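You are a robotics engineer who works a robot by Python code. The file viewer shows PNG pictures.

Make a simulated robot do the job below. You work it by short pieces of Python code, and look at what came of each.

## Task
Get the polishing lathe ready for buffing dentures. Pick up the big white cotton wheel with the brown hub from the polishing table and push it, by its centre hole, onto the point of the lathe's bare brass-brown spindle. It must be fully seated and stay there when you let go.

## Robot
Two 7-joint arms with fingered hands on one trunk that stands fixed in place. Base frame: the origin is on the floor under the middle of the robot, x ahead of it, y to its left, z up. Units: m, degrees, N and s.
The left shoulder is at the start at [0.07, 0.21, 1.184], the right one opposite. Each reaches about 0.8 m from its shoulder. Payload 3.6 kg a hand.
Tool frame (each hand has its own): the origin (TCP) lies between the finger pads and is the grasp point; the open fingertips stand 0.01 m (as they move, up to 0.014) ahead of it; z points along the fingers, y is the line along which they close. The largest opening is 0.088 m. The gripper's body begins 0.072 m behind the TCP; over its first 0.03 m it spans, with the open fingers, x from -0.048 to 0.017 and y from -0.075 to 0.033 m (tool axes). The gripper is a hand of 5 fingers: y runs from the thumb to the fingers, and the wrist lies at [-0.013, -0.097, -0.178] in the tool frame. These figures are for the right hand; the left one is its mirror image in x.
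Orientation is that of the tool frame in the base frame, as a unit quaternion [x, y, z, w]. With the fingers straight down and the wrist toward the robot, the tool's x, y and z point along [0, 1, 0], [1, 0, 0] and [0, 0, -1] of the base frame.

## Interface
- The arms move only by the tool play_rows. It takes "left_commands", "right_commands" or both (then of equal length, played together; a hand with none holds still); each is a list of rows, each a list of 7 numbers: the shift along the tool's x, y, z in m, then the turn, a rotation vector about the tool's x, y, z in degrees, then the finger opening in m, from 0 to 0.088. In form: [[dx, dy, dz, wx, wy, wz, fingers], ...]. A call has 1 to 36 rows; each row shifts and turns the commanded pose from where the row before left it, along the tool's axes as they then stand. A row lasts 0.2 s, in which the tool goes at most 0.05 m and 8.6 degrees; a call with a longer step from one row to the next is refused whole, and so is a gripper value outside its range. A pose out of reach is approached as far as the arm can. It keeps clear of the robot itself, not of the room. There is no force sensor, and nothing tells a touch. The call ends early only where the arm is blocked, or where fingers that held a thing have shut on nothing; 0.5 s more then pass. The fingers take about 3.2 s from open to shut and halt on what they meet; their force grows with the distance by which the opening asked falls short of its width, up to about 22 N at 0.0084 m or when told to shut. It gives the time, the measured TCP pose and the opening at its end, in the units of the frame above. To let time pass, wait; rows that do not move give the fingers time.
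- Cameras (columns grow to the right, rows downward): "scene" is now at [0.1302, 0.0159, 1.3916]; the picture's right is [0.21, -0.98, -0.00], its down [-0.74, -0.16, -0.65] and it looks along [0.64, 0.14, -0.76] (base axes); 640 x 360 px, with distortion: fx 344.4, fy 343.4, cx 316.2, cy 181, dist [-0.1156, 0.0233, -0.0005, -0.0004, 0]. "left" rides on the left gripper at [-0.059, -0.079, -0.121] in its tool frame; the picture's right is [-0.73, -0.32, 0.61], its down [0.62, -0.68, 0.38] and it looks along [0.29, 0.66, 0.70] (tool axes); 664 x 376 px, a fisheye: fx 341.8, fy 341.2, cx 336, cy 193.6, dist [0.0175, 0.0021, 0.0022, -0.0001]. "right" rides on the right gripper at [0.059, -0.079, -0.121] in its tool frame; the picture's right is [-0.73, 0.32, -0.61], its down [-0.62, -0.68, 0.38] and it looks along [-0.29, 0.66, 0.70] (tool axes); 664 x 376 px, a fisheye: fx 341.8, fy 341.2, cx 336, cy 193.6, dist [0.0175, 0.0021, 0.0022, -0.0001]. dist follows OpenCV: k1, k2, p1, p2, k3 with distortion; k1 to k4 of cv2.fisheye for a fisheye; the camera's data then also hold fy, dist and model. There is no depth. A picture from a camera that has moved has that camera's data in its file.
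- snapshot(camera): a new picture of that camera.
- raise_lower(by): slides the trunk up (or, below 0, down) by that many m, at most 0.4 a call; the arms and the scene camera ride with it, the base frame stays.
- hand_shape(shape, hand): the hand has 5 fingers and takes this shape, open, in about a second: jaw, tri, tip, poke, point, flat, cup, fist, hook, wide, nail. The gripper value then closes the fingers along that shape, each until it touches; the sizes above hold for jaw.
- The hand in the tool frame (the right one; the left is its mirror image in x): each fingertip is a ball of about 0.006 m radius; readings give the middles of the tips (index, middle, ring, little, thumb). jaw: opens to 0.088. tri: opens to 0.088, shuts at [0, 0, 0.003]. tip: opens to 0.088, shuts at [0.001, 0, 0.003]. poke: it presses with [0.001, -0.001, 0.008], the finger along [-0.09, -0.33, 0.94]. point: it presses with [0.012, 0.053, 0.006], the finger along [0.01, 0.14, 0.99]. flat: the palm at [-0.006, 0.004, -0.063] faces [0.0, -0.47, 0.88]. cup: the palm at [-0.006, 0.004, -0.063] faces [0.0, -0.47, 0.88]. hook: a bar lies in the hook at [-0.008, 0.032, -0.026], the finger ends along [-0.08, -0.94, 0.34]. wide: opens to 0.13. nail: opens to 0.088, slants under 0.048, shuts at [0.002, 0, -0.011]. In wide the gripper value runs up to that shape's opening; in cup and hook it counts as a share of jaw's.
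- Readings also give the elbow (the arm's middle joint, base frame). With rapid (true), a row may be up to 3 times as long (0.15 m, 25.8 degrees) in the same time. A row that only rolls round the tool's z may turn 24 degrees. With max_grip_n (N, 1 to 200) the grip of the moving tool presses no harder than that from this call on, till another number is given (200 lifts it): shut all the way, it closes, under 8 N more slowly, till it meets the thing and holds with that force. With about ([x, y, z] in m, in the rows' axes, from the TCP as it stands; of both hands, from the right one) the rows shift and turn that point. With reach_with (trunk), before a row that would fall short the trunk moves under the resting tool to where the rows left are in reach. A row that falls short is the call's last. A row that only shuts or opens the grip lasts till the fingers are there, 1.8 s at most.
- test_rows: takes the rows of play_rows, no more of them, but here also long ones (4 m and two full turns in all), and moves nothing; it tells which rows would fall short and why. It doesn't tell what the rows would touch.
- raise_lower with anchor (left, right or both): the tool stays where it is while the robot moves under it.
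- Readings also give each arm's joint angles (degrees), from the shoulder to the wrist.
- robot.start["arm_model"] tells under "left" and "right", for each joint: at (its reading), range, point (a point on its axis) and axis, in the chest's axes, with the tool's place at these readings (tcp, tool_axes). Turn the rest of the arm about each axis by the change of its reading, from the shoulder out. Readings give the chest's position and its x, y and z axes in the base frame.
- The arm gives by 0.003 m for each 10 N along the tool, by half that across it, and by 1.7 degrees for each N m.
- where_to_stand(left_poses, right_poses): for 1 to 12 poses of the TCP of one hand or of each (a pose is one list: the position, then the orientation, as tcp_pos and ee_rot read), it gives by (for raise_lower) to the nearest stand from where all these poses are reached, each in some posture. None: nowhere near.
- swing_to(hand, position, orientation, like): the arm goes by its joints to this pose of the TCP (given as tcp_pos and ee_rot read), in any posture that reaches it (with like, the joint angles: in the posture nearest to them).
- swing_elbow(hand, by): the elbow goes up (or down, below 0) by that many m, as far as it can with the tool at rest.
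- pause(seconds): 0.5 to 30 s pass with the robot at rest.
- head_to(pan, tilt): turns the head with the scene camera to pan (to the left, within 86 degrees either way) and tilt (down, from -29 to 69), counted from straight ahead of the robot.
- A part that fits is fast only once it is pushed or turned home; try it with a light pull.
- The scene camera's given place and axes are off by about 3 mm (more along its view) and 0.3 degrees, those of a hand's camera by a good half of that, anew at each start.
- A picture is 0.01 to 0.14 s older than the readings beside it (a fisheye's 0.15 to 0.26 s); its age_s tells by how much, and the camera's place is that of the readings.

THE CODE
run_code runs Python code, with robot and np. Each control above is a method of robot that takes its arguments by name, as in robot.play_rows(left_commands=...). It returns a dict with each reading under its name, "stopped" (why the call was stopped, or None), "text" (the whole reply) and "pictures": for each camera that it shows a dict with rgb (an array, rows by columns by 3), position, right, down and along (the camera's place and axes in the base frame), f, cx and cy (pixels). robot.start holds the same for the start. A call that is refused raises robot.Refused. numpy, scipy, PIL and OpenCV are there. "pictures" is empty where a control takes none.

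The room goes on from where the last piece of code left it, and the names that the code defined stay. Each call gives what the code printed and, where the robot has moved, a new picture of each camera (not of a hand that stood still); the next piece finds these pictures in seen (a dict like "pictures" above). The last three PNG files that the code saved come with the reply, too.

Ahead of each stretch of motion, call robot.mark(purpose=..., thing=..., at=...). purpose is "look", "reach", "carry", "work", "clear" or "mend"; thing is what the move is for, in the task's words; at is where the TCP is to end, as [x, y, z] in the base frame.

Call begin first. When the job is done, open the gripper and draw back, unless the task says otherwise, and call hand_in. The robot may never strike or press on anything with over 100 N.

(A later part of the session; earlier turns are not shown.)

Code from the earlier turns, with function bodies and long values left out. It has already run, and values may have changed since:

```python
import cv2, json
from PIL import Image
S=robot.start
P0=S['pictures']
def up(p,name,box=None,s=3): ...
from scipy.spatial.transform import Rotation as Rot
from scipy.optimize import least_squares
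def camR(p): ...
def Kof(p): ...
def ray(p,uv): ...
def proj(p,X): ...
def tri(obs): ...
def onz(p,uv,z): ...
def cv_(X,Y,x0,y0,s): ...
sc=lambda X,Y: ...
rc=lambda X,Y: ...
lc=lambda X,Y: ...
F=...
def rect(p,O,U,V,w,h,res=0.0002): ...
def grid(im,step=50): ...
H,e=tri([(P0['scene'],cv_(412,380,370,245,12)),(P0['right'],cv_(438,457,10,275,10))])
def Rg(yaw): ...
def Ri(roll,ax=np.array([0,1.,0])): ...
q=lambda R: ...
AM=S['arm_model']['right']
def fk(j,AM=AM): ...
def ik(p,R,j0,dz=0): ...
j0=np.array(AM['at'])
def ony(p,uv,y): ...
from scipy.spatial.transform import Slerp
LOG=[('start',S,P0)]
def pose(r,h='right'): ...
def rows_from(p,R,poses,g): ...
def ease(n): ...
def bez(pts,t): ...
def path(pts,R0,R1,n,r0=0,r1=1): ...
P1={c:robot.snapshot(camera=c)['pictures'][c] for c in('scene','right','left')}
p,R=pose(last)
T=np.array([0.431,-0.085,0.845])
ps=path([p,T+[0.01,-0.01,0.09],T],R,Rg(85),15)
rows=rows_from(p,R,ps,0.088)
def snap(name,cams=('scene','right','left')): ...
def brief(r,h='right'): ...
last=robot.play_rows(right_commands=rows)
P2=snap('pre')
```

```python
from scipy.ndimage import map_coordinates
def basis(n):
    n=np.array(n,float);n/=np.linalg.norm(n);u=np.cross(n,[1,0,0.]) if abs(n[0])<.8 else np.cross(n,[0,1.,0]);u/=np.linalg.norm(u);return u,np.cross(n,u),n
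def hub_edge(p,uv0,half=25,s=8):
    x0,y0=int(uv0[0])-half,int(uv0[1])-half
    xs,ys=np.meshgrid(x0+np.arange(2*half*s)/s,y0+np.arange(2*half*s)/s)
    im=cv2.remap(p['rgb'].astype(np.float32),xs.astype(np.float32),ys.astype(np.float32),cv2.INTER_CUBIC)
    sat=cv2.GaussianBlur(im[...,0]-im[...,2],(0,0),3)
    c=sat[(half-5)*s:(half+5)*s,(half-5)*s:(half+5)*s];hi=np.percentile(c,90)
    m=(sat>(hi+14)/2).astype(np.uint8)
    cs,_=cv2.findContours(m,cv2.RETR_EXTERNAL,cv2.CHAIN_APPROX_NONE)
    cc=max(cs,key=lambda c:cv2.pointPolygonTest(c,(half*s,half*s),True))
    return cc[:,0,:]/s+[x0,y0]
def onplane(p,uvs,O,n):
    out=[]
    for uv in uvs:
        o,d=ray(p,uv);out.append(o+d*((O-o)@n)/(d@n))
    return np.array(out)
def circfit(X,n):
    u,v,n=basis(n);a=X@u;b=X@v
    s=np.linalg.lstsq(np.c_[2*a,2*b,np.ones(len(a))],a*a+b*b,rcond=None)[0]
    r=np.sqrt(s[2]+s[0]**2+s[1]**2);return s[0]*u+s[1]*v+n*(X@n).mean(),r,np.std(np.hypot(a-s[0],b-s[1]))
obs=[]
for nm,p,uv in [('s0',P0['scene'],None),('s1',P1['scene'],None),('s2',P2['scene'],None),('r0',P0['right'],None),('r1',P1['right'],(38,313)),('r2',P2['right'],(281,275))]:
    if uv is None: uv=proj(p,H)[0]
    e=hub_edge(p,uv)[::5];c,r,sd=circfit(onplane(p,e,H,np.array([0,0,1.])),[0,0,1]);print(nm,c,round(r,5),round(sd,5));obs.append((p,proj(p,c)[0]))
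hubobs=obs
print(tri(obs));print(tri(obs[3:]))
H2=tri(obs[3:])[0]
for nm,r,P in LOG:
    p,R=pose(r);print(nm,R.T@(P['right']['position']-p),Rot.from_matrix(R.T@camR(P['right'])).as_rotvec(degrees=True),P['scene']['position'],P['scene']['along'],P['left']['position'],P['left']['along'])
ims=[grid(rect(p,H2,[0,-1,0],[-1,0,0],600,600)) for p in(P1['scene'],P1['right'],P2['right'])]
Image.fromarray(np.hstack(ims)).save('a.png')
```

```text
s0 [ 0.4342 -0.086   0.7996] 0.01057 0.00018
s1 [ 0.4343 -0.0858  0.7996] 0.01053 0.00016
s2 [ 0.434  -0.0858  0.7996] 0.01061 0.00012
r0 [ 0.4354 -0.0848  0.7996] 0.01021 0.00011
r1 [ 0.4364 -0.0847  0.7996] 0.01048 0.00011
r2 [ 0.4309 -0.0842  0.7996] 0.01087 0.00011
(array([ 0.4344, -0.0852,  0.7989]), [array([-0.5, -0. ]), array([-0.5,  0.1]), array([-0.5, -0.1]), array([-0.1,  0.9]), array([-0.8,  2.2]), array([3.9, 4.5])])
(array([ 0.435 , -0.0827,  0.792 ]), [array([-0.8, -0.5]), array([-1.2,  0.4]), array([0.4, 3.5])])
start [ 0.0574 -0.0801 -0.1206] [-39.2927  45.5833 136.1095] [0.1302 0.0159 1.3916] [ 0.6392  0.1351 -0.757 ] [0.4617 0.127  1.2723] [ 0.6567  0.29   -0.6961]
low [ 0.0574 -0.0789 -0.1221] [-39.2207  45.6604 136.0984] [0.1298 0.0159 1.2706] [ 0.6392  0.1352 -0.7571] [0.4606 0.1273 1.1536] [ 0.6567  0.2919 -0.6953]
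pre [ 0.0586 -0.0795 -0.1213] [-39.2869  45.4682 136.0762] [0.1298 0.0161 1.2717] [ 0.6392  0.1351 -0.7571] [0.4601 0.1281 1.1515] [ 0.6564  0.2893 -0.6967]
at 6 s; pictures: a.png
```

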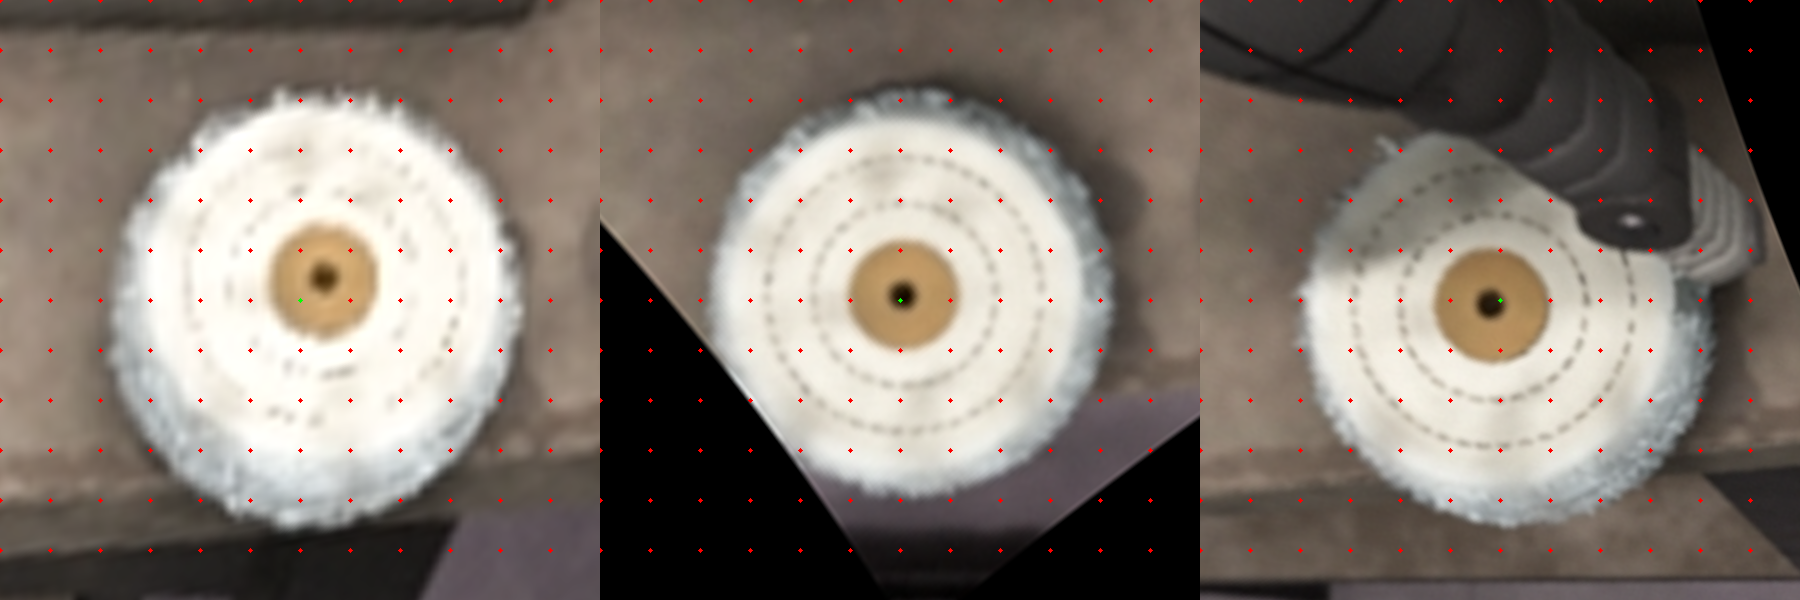

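```python
def gray(p,O,w,res,U=(0,-1,0),V=(-1,0,0),sm=1.2):
    g=cv2.cvtColor(rect(p,O,U,V,w,w,res),cv2.COLOR_RGB2GRAY).astype(np.float32)
    g=np.log(g+20)
    return cv2.GaussianBlur(g,(0,0),sm*0.001/res)-cv2.GaussianBlur(g,(0,0),0.007/res)
def inimg(p,O,r):
    X=np.array(O)+np.array([[r,r,0],[r,-r,0],[-r,r,0],[-r,-r,0]])
    if (((X-p['position'])@p['along'])<0.02).any(): return False
    uv=proj(p,X);h,w=p['rgb'].shape[:2]
    return (uv>1).all() and (uv[:,0]<w-2).all() and (uv[:,1]<h-2).all()
def match(pa,pb,O,w=48,m=14,res=0.0007,thr=0.8):
    A=gray(pa,O,w+2*m,res)[m:-m,m:-m];B=gray(pb,O,w+2*m,res)
    c=cv2.matchTemplate(B,A,cv2.TM_CCOEFF_NORMED);y,x=np.unravel_index(c.argmax(),c.shape)
    if c[y,x]<thr or min(x,y)<2 or max(x,y)>2*m-2: return None
    g=np.array([c[y,x+1]-c[y,x-1],c[y+1,x]-c[y-1,x]])/2
    hxy=(c[y+1,x+1]+c[y-1,x-1]-c[y+1,x-1]-c[y-1,x+1])/4
    Hh=np.array([[c[y,x+1]+c[y,x-1]-2*c[y,x],hxy],[hxy,c[y+1,x]+c[y-1,x]-2*c[y,x]]]);ev=np.linalg.eigvalsh(-Hh)
    if ev[0]<0.3*ev[1]: return None
    d=(np.array([x,y])-np.linalg.solve(Hh,g)-m)*res
    return proj(pb,np.array(O)+[-d[1],-d[0],0])[0]
V={'s0':P0['scene'],'s1':P1['scene'],'r0':P0['right'],'r1':P1['right'],'r2':P2['right'],'l0':P0['left'],'l1':P1['left']}
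cand=[[x,y,0.777] for x in np.arange(0.43,0.48,0.022) for y in np.arange(-0.02,0.3,0.025)]
cand+=[[x,y,0.777] for x in (0.585,0.6) for y in (0.09,0.11,0.135,0.16)]
cand+=[[x,y,0.780] for x in np.arange(0.57,0.8,0.025) for y in np.arange(-0.095,0.035,0.025)]
cand+=[list(tri(F[k])[0]) for k in('brush','oil','bolt','trayFL','trayFR')]
tracks=[]
for O in cand:
    vis=[k for k in V if inimg(V[k],O,0.018)];best={}
    for ref in [k for k in('r1','l1','l0','r0') if k in vis][:2]:
        t={ref:proj(V[ref],O)[0]}
        for k in vis:
            if k!=ref:
                uv=match(V[ref],V[k],O)
                if uv is not None:t[k]=uv
        if len(t)>len(best):best=t
    if len(best)>=3: tracks.append([np.array(O),best])
tracks.append([H.copy(),{k:o[1] for k,o in zip(('s0','s1','s2','r0','r1','r2'),hubobs) if k in V}])
print(len(cand),len(tracks),{k:sum(k in t[1] for t in tracks) for k in V})
def adj(p,d):
    R=camR(p);R2=R@Rot.from_rotvec(d[3:],degrees=True).as_matrix();o=dict(p)
    o.update(position=p['position']+R@d[:3]/1000,right=R2[:,0],down=R2[:,1],along=R2[:,2]);return o
def BA(V,tracks):
    ks=list(V);n=len(ks);ci={'s':0,'r':1,'l':2}
    sm=np.array([[3,3,4,.3,.3,.3],[1.8,1.8,2.2,.18,.18,.18],[1.8,1.8,2.2,.18,.18,.18]])
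    sv=np.array([[.5,.5,.5,.03,.03,.03] if k[0]=='s' else [.7,.7,.7,.1,.1,.1] for k in ks])
    idx={k:[i for i,t in enumerate(tracks) if k in t[1]] for k in ks};uv={k:np.array([tracks[i][1][k] for i in idx[k]]) for k in ks}
    X0=np.array([t[0] for t in tracks])
    tb=[i for i,t in enumerate(tracks) if t[0][2]==0.777]
    def un(x):
        m=x[:18].reshape(3,6);v=x[18:18+6*n].reshape(n,6);return m,v,X0+x[18+6*n:].reshape(-1,3)/1000
    def f(x):
        m,v,X=un(x);r=[(m/sm).ravel(),(v/sv).ravel(),(X[tb,2]-X[tb,2].mean())/0.001]
        for i,k in enumerate(ks):
            if idx[k]:
                e=(proj(adj(V[k],m[ci[k[0]]]+v[i]),X[idx[k]])-uv[k]).ravel()/0.3
                r.append(np.sign(e)*np.sqrt(4*np.log1p(e*e/4)))
        return np.concatenate(r)
    s=least_squares(f,np.zeros(18+6*n+X0.size),max_nfev=60);m,v,X=un(s.x)
    W={k:adj(V[k],m[ci[k[0]]]+v[i]) for i,k in enumerate(ks)}
    print(m);print({k:(len(idx[k]),round(float(np.median(np.abs(proj(W[k],X[idx[k]])-uv[k]))),2)) for k in ks if idx[k]});print(v.round(2))
    print('table z',np.median(X[tb,2]))
    return W,m,X
W,MNT,XX=BA(V,tracks);print('hub',XX[-1])
p,R=pose(last)
im=cv2.resize(P2['right']['rgb'],None,fx=3,fy=3,interpolation=cv2.INTER_CUBIC)
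for cam,col in((P2['right'],(255,0,0)),(adj(P2['right'],MNT[1]),(0,255,0))):
    for t in last['right_fingertips']:
        X=p+R@np.array(t);uv=proj(cam,X)[0];rr=0.006/np.linalg.norm(X-cam['position'])*342
        cv2.circle(im,tuple(((uv+.5)*3).astype(int).tolist()),int(rr*3),col,1)
Image.fromarray(im[350:,600:1400]).save('a.png')
```

```text
112 82 {'s0': 76, 's1': 74, 'r0': 53, 'r1': 54, 'r2': 8, 'l0': 63, 'l1': 63}
[[ 1.1772  1.7547  0.1775  0.1401 -0.0576  0.1498]
 [ 1.2419  1.3902 -2.0821 -0.1606  0.0585  0.0288]
 [ 0.7199  1.0814 -0.223  -0.2066  0.0787  0.0505]]
{'s0': (76, 0.03), 's1': (74, 0.03), 'r0': (53, 0.04), 'r1': (54, 0.04), 'r2': (8, 0.03), 'l0': (63, 0.04), 'l1': (63, 0.03)}
[[ 0.01  0.07 -0.07  0.    0.    0.  ]
 [ 0.02 -0.02  0.08  0.   -0.   -0.  ]
 [ 0.27 -0.31 -0.21  0.06  0.02  0.02]
 [-0.36  0.26 -0.03 -0.07 -0.02 -0.02]
 [ 0.28  0.26  0.03 -0.04  0.02  0.01]
 [ 0.03  0.28 -0.02 -0.06  0.   -0.01]
 [ 0.08 -0.11 -0.01 -0.    0.02  0.02]]
table z 0.7797699074814892
hub [ 0.4335 -0.086   0.7995]
at 6 s; pictures: a.png
```

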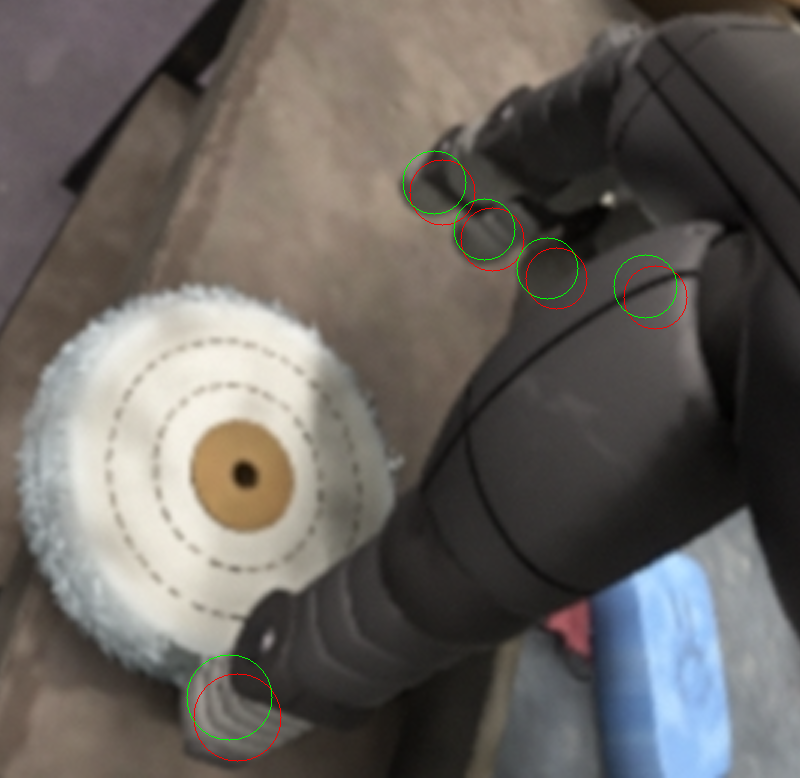

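```python
HUB=XX[-1].copy()
robot.mark(purpose='reach',thing='big white cotton wheel',at=[0.4295,-0.086,0.792])
rows=[[0,0,d,0,0,0,0.088] for d in (0.008,0.013,0.013,0.010,0.006,0.003)]
last=robot.play_rows(right_commands=rows);brief(last)
P3=snap('down',('scene','right'))
if last['stopped'] is None:
    last=robot.play_rows(right_commands=[[0,0,0,0,0,0,0.06],[0,0,0,0,0,0,0.06]]);brief(last)
P4=snap('grip',('scene','right'))
up(P3['right'],'a.png',(180,130,480,376),4);up(P4['right'],'b.png',(180,130,480,376),4);up(P4['scene'],'c.png',(360,180,500,300),8)
```

```text
stopped None t 8.0
right_tcp_pos [0.4309, -0.0855, 0.7914]
right_ee_rot [0.045, 0.999, 0.0, -0.002]
right_finger_gap 0.0877
right_fingertips [[0.0046, 0.0497, 0.002], [-0.0089, 0.05, 0.0032], [-0.0227, 0.0497, -0.0006], [-0.0351, 0.0481, -0.0153], [0.0003, -0.0496, 0.0011]]
right_joint angles [84.6, 50.4, -100.4, 114.2, 97.8, -44.2, -28.5]
right_elbow [0.288, -0.4309, 1.0372]
chest [0.0027, -0.0002, 1.0609]
stopped None t 9.2
right_tcp_pos [0.4307, -0.0846, 0.792]
right_ee_rot [0.045, 0.999, 0.001, -0.002]
right_finger_gap 0.0783
right_fingertips [[0.0053, 0.048, 0.0035], [-0.0091, 0.046, 0.0037], [-0.0235, 0.0421, 0.0001], [-0.036, 0.0417, -0.0137], [0.0011, -0.0402, 0.0025]]
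right_joint angles [84.5, 50.5, -100.3, 114.2, 97.9, -44.1, -28.7]
right_elbow [0.288, -0.4309, 1.0372]
chest [0.0026, -0.0001, 1.0609]
at 9 s; pictures: scene, right, a.png, b.png, c.png
```

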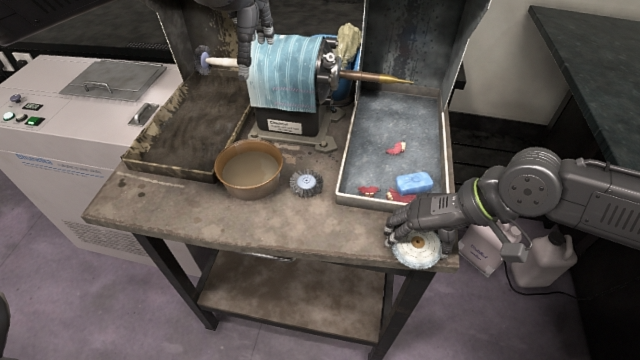

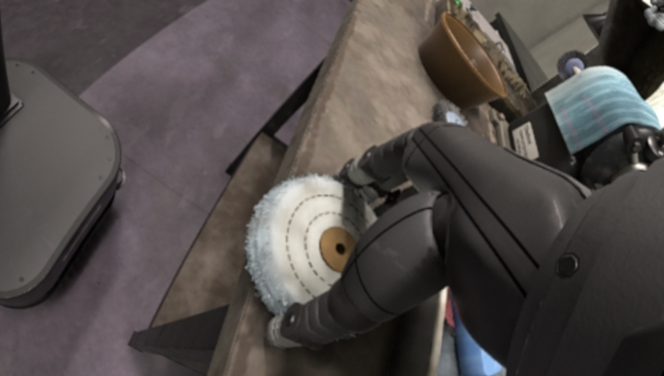

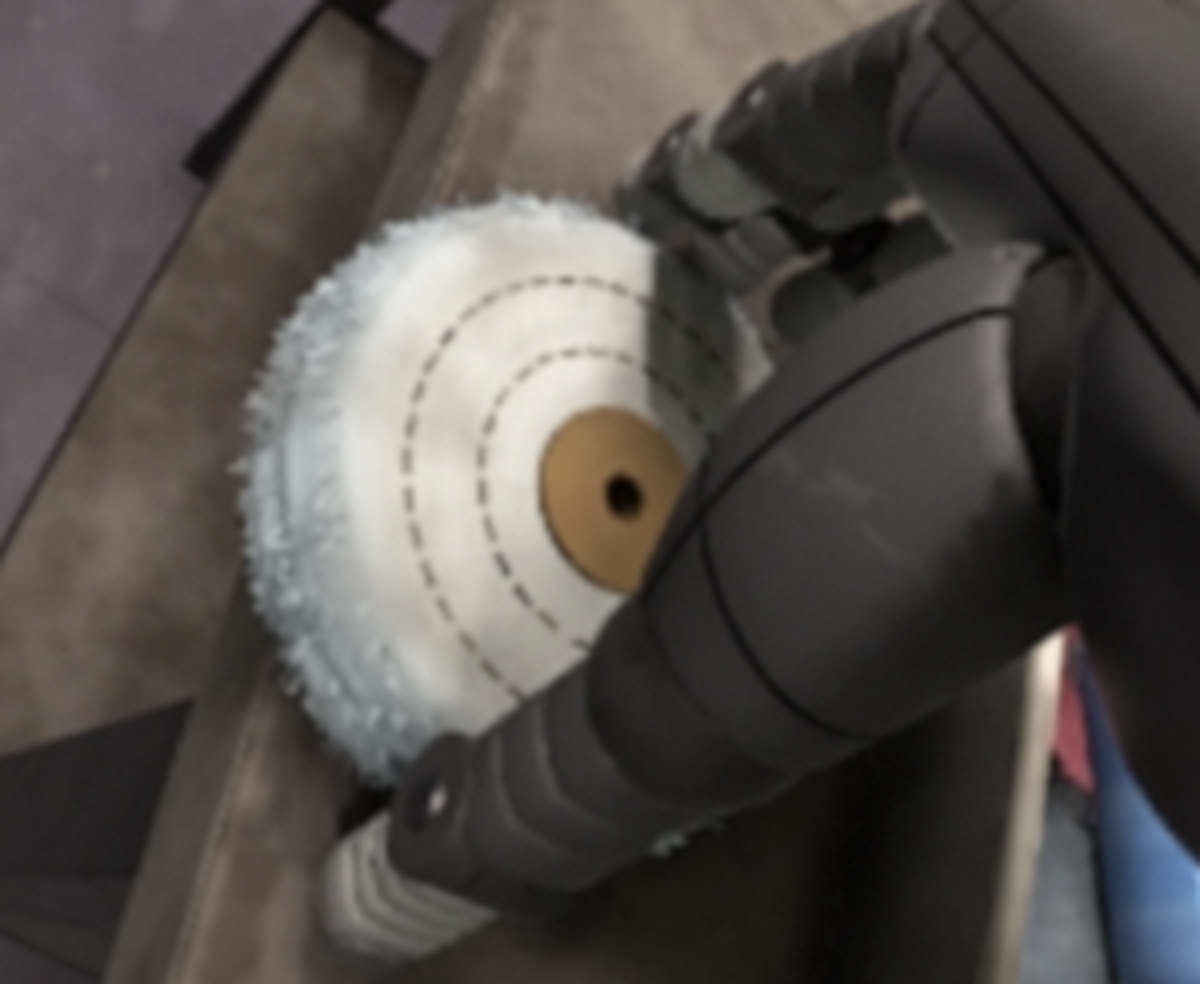

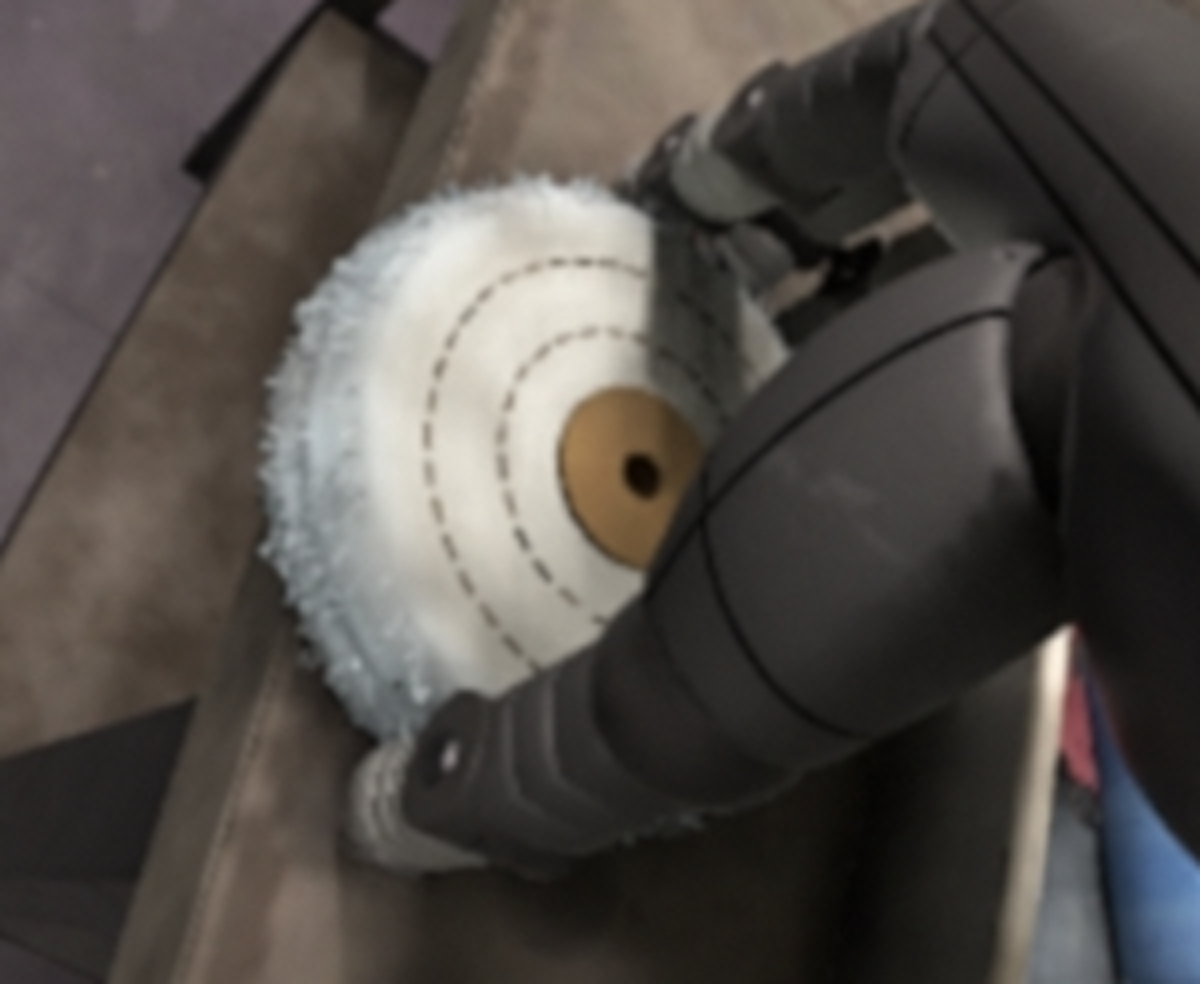

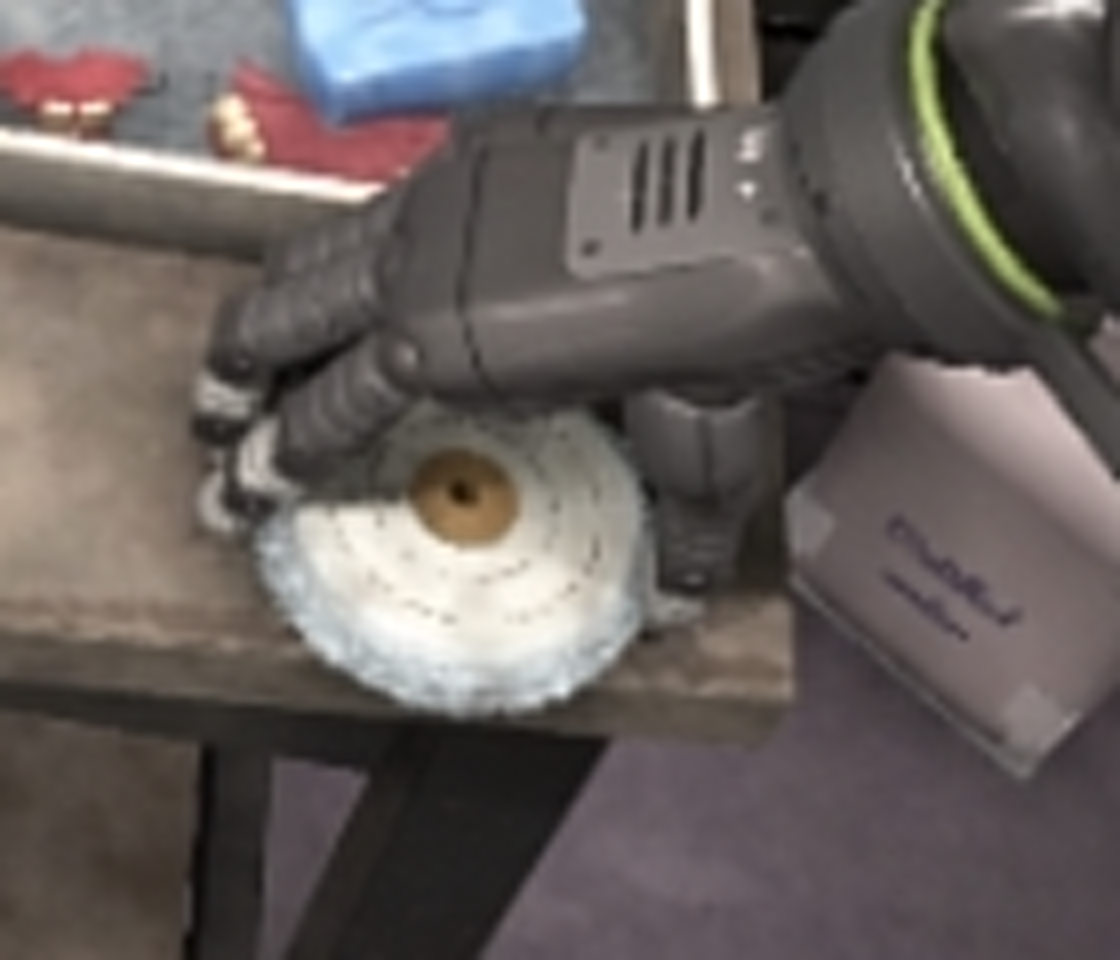

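```python
for k in('tip','brass','root'): print(k,*tri([(W[n],o[1]) for n,o in zip(('s0','r0','l0'),F[k])]))
TIP=tri([(W[n],o[1]) for n,o in zip(('s0','r0','l0'),F['tip'])])[0]
AX=np.array([0,1.,0])
def sview(p,TIP,AX,L=0.16,hh=0.03,res=0.0001,c=0.07):
    v=np.cross(TIP-p['position'],-AX);v/=np.linalg.norm(v)
    return rect(p,TIP+AX*c,-AX,v,int(round(L/res)),int(round(hh/res)),res),v
ims=[]
for k in('s0','s1','r0','r1','l0','l1'):
    im,v=sview(W[k],TIP,AX,hh=0.026);im=np.clip(255*(im/255.)**0.7,0,255).astype(np.uint8);im=grid(im,100);print(k,v)
    for o in(-80,80): cv2.line(im,(0,130+o),(1100,130+o),(0,255,255),1)
    ims.append(im)
Image.fromarray(np.vstack(ims)).save('a.png')
```

```text
tip [ 0.6949 -0.0466  0.9192] [array([-0.4,  0.2]), array([0. , 0.1]), array([ 0.1, -0.6])]
brass [0.6942 0.014  0.9191] [array([0.2, 0.2]), array([ 0.4, -0.8]), array([0.3, 0.6])]
root [0.6957 0.0892 0.9172] [array([ 0.4, -0.3]), array([-0.1,  0.2]), array([-0.3,  0.8])]
s0 [-0.64    0.     -0.7684]
s1 [-0.5261  0.     -0.8504]
r0 [-0.8084  0.     -0.5887]
r1 [-0.6645  0.     -0.7473]
l0 [-0.8325  0.     -0.5541]
l1 [-0.7047  0.     -0.7095]
at 9 s; pictures: a.png
```

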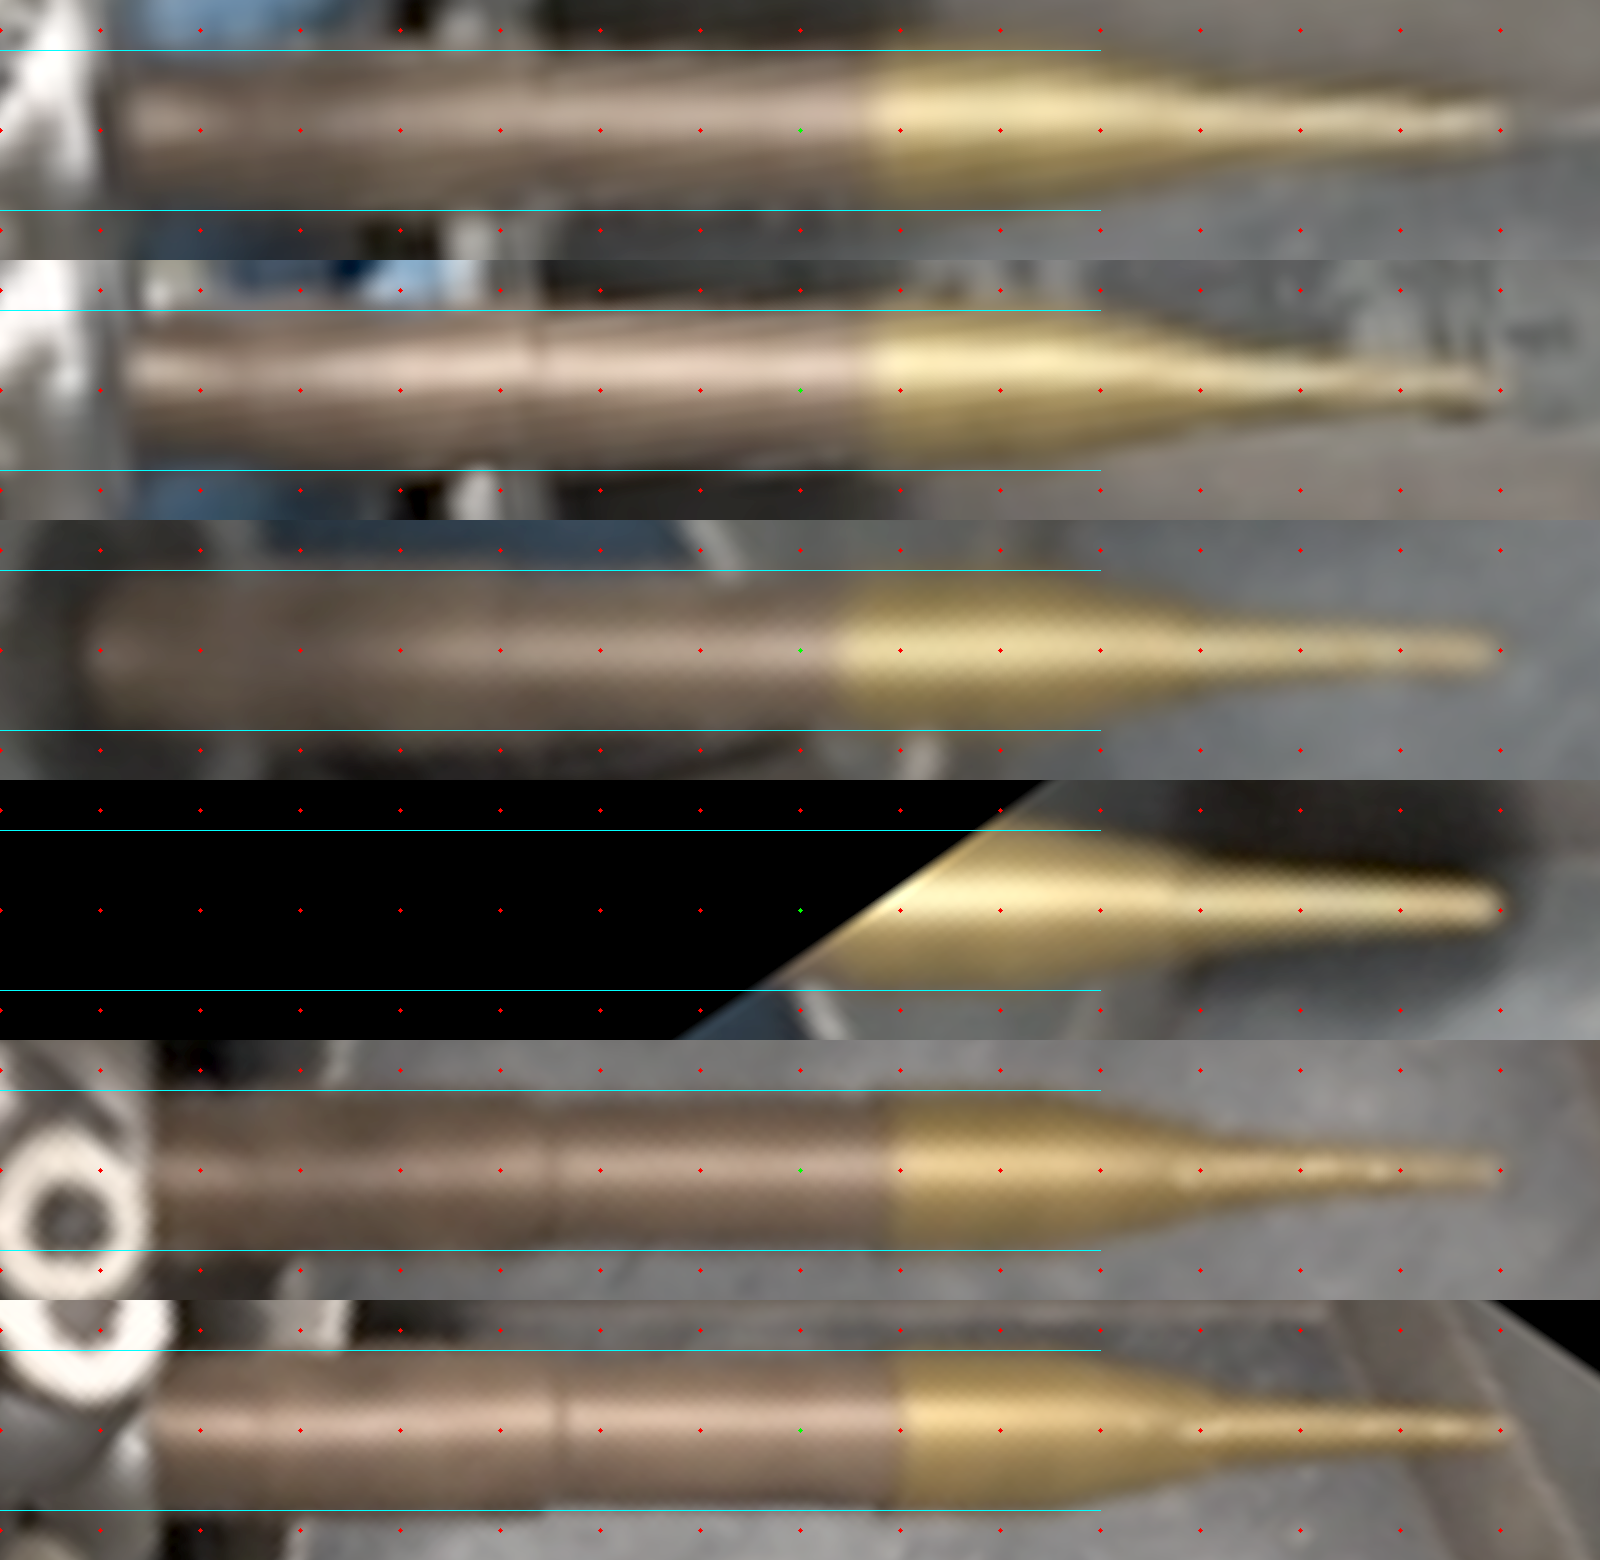

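```python
cmd=[np.array([0.4303,-0.0854,0.7918]),Rg(85)]
T=np.array([0.635,-0.075,0.897])
ps=path([cmd[0],cmd[0]+[0,0,0.11],[0.50,-0.08,0.905],T],cmd[1],Ri(10),25,0.12,1)
rows=rows_from(*cmd,ps,0.06)
print(np.linalg.norm(np.array(rows)[:,3:6],axis=1).max())
t=robot.test_rows(right_commands=rows)['text'];print(t)
if t.startswith('every row'):
    robot.mark(purpose='carry',thing='big white cotton wheel',at=T.tolist())
    last=robot.play_rows(right_commands=rows);brief(last);cmd=list(ps[-1])
    P5=snap('stage');up(P5['right'],'a.png',(150,50,480,376),4)
```

```text
7.26121767023983
every row is in reach
right fingertips at the last pose, as now bent (base frame): [[0.682, -0.072, 0.894], [0.678, -0.072, 0.88], [0.672, -0.075, 0.867], [0.67, -0.088, 0.855], [0.595, -0.072, 0.905]]
stopped None t 14.8
right_tcp_pos [0.6337, -0.0756, 0.8971]
right_ee_rot [-0.541, -0.456, -0.455, 0.541]
right_finger_gap 0.0766
right_fingertips [[0.0052, 0.0433, 0.0035], [-0.0081, 0.0452, 0.0036], [-0.0234, 0.0429, 0.001], [-0.036, 0.0417, -0.0137], [0.0, -0.0399, 0.0029]]
right_joint angles [52.0, 40.4, -59.6, 80.7, 138.9, -21.0, 19.5]
right_elbow [0.2797, -0.3898, 0.9261]
chest [0.0049, 0.0001, 1.0637]
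at 15 s; pictures: scene, right, a.png
```

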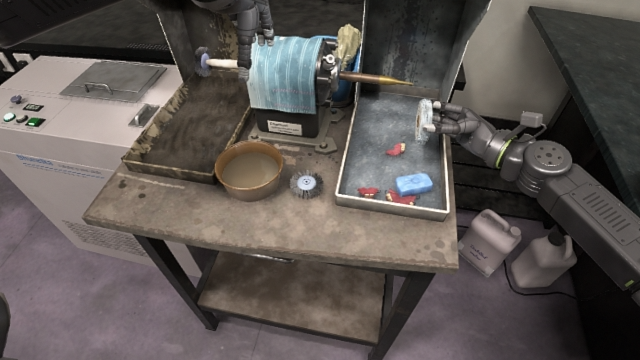

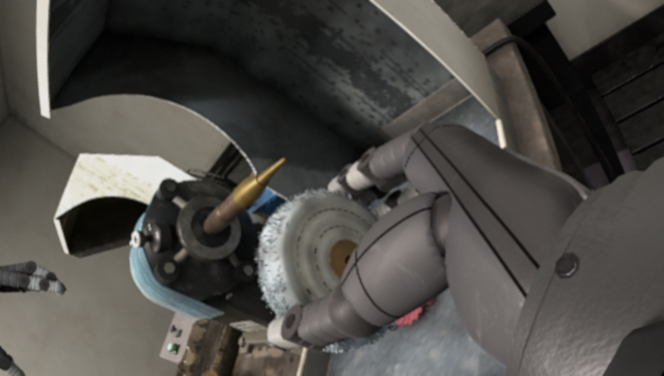

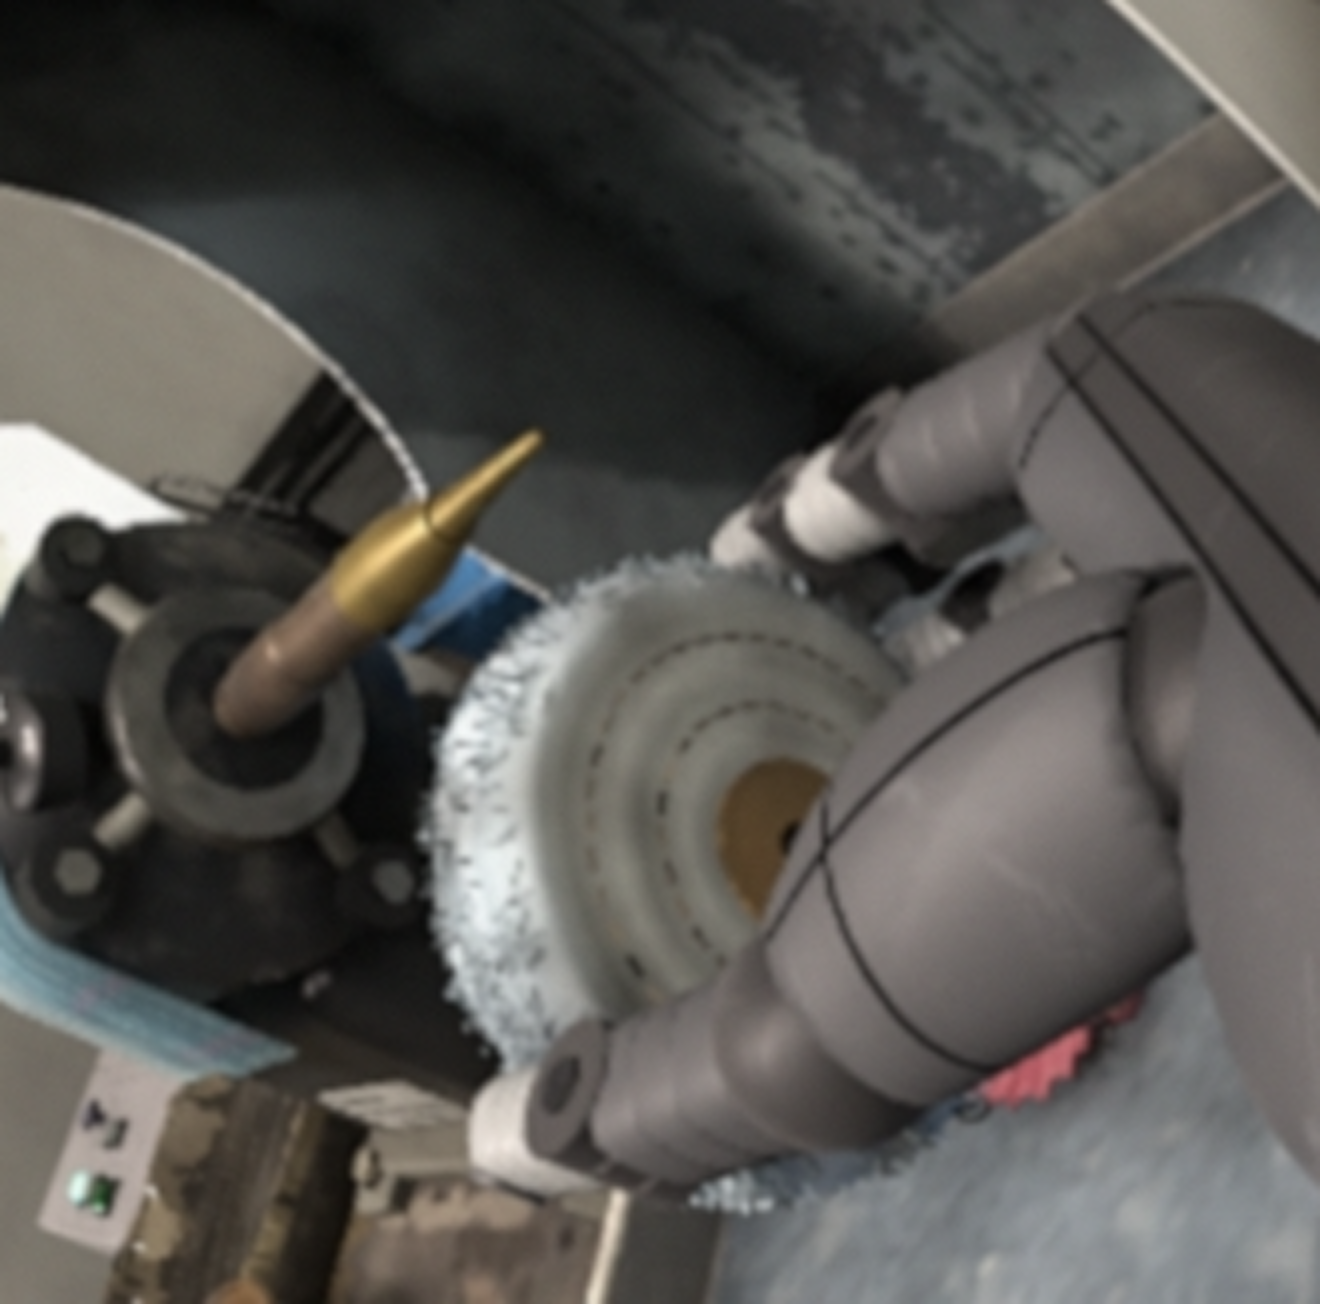

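```python
up(P5['left'],'a.png',(500,0,664,140),8);up(P5['scene'],'b.png',(380,65,480,155),12)
Image.fromarray(P5['left']['rgb']).save('c.png')
print({c:(P5[c]['position'],P5[c]['age_s']) for c in P5})
```

```text
{'scene': (array([0.1302, 0.0162, 1.2723]), 0.018), 'right': (array([ 0.5672, -0.1975,  0.9694]), 0.226), 'left': (array([0.4602, 0.1281, 1.1514]), 0.235)}
at 15 s; pictures: a.png, b.png, c.png
```

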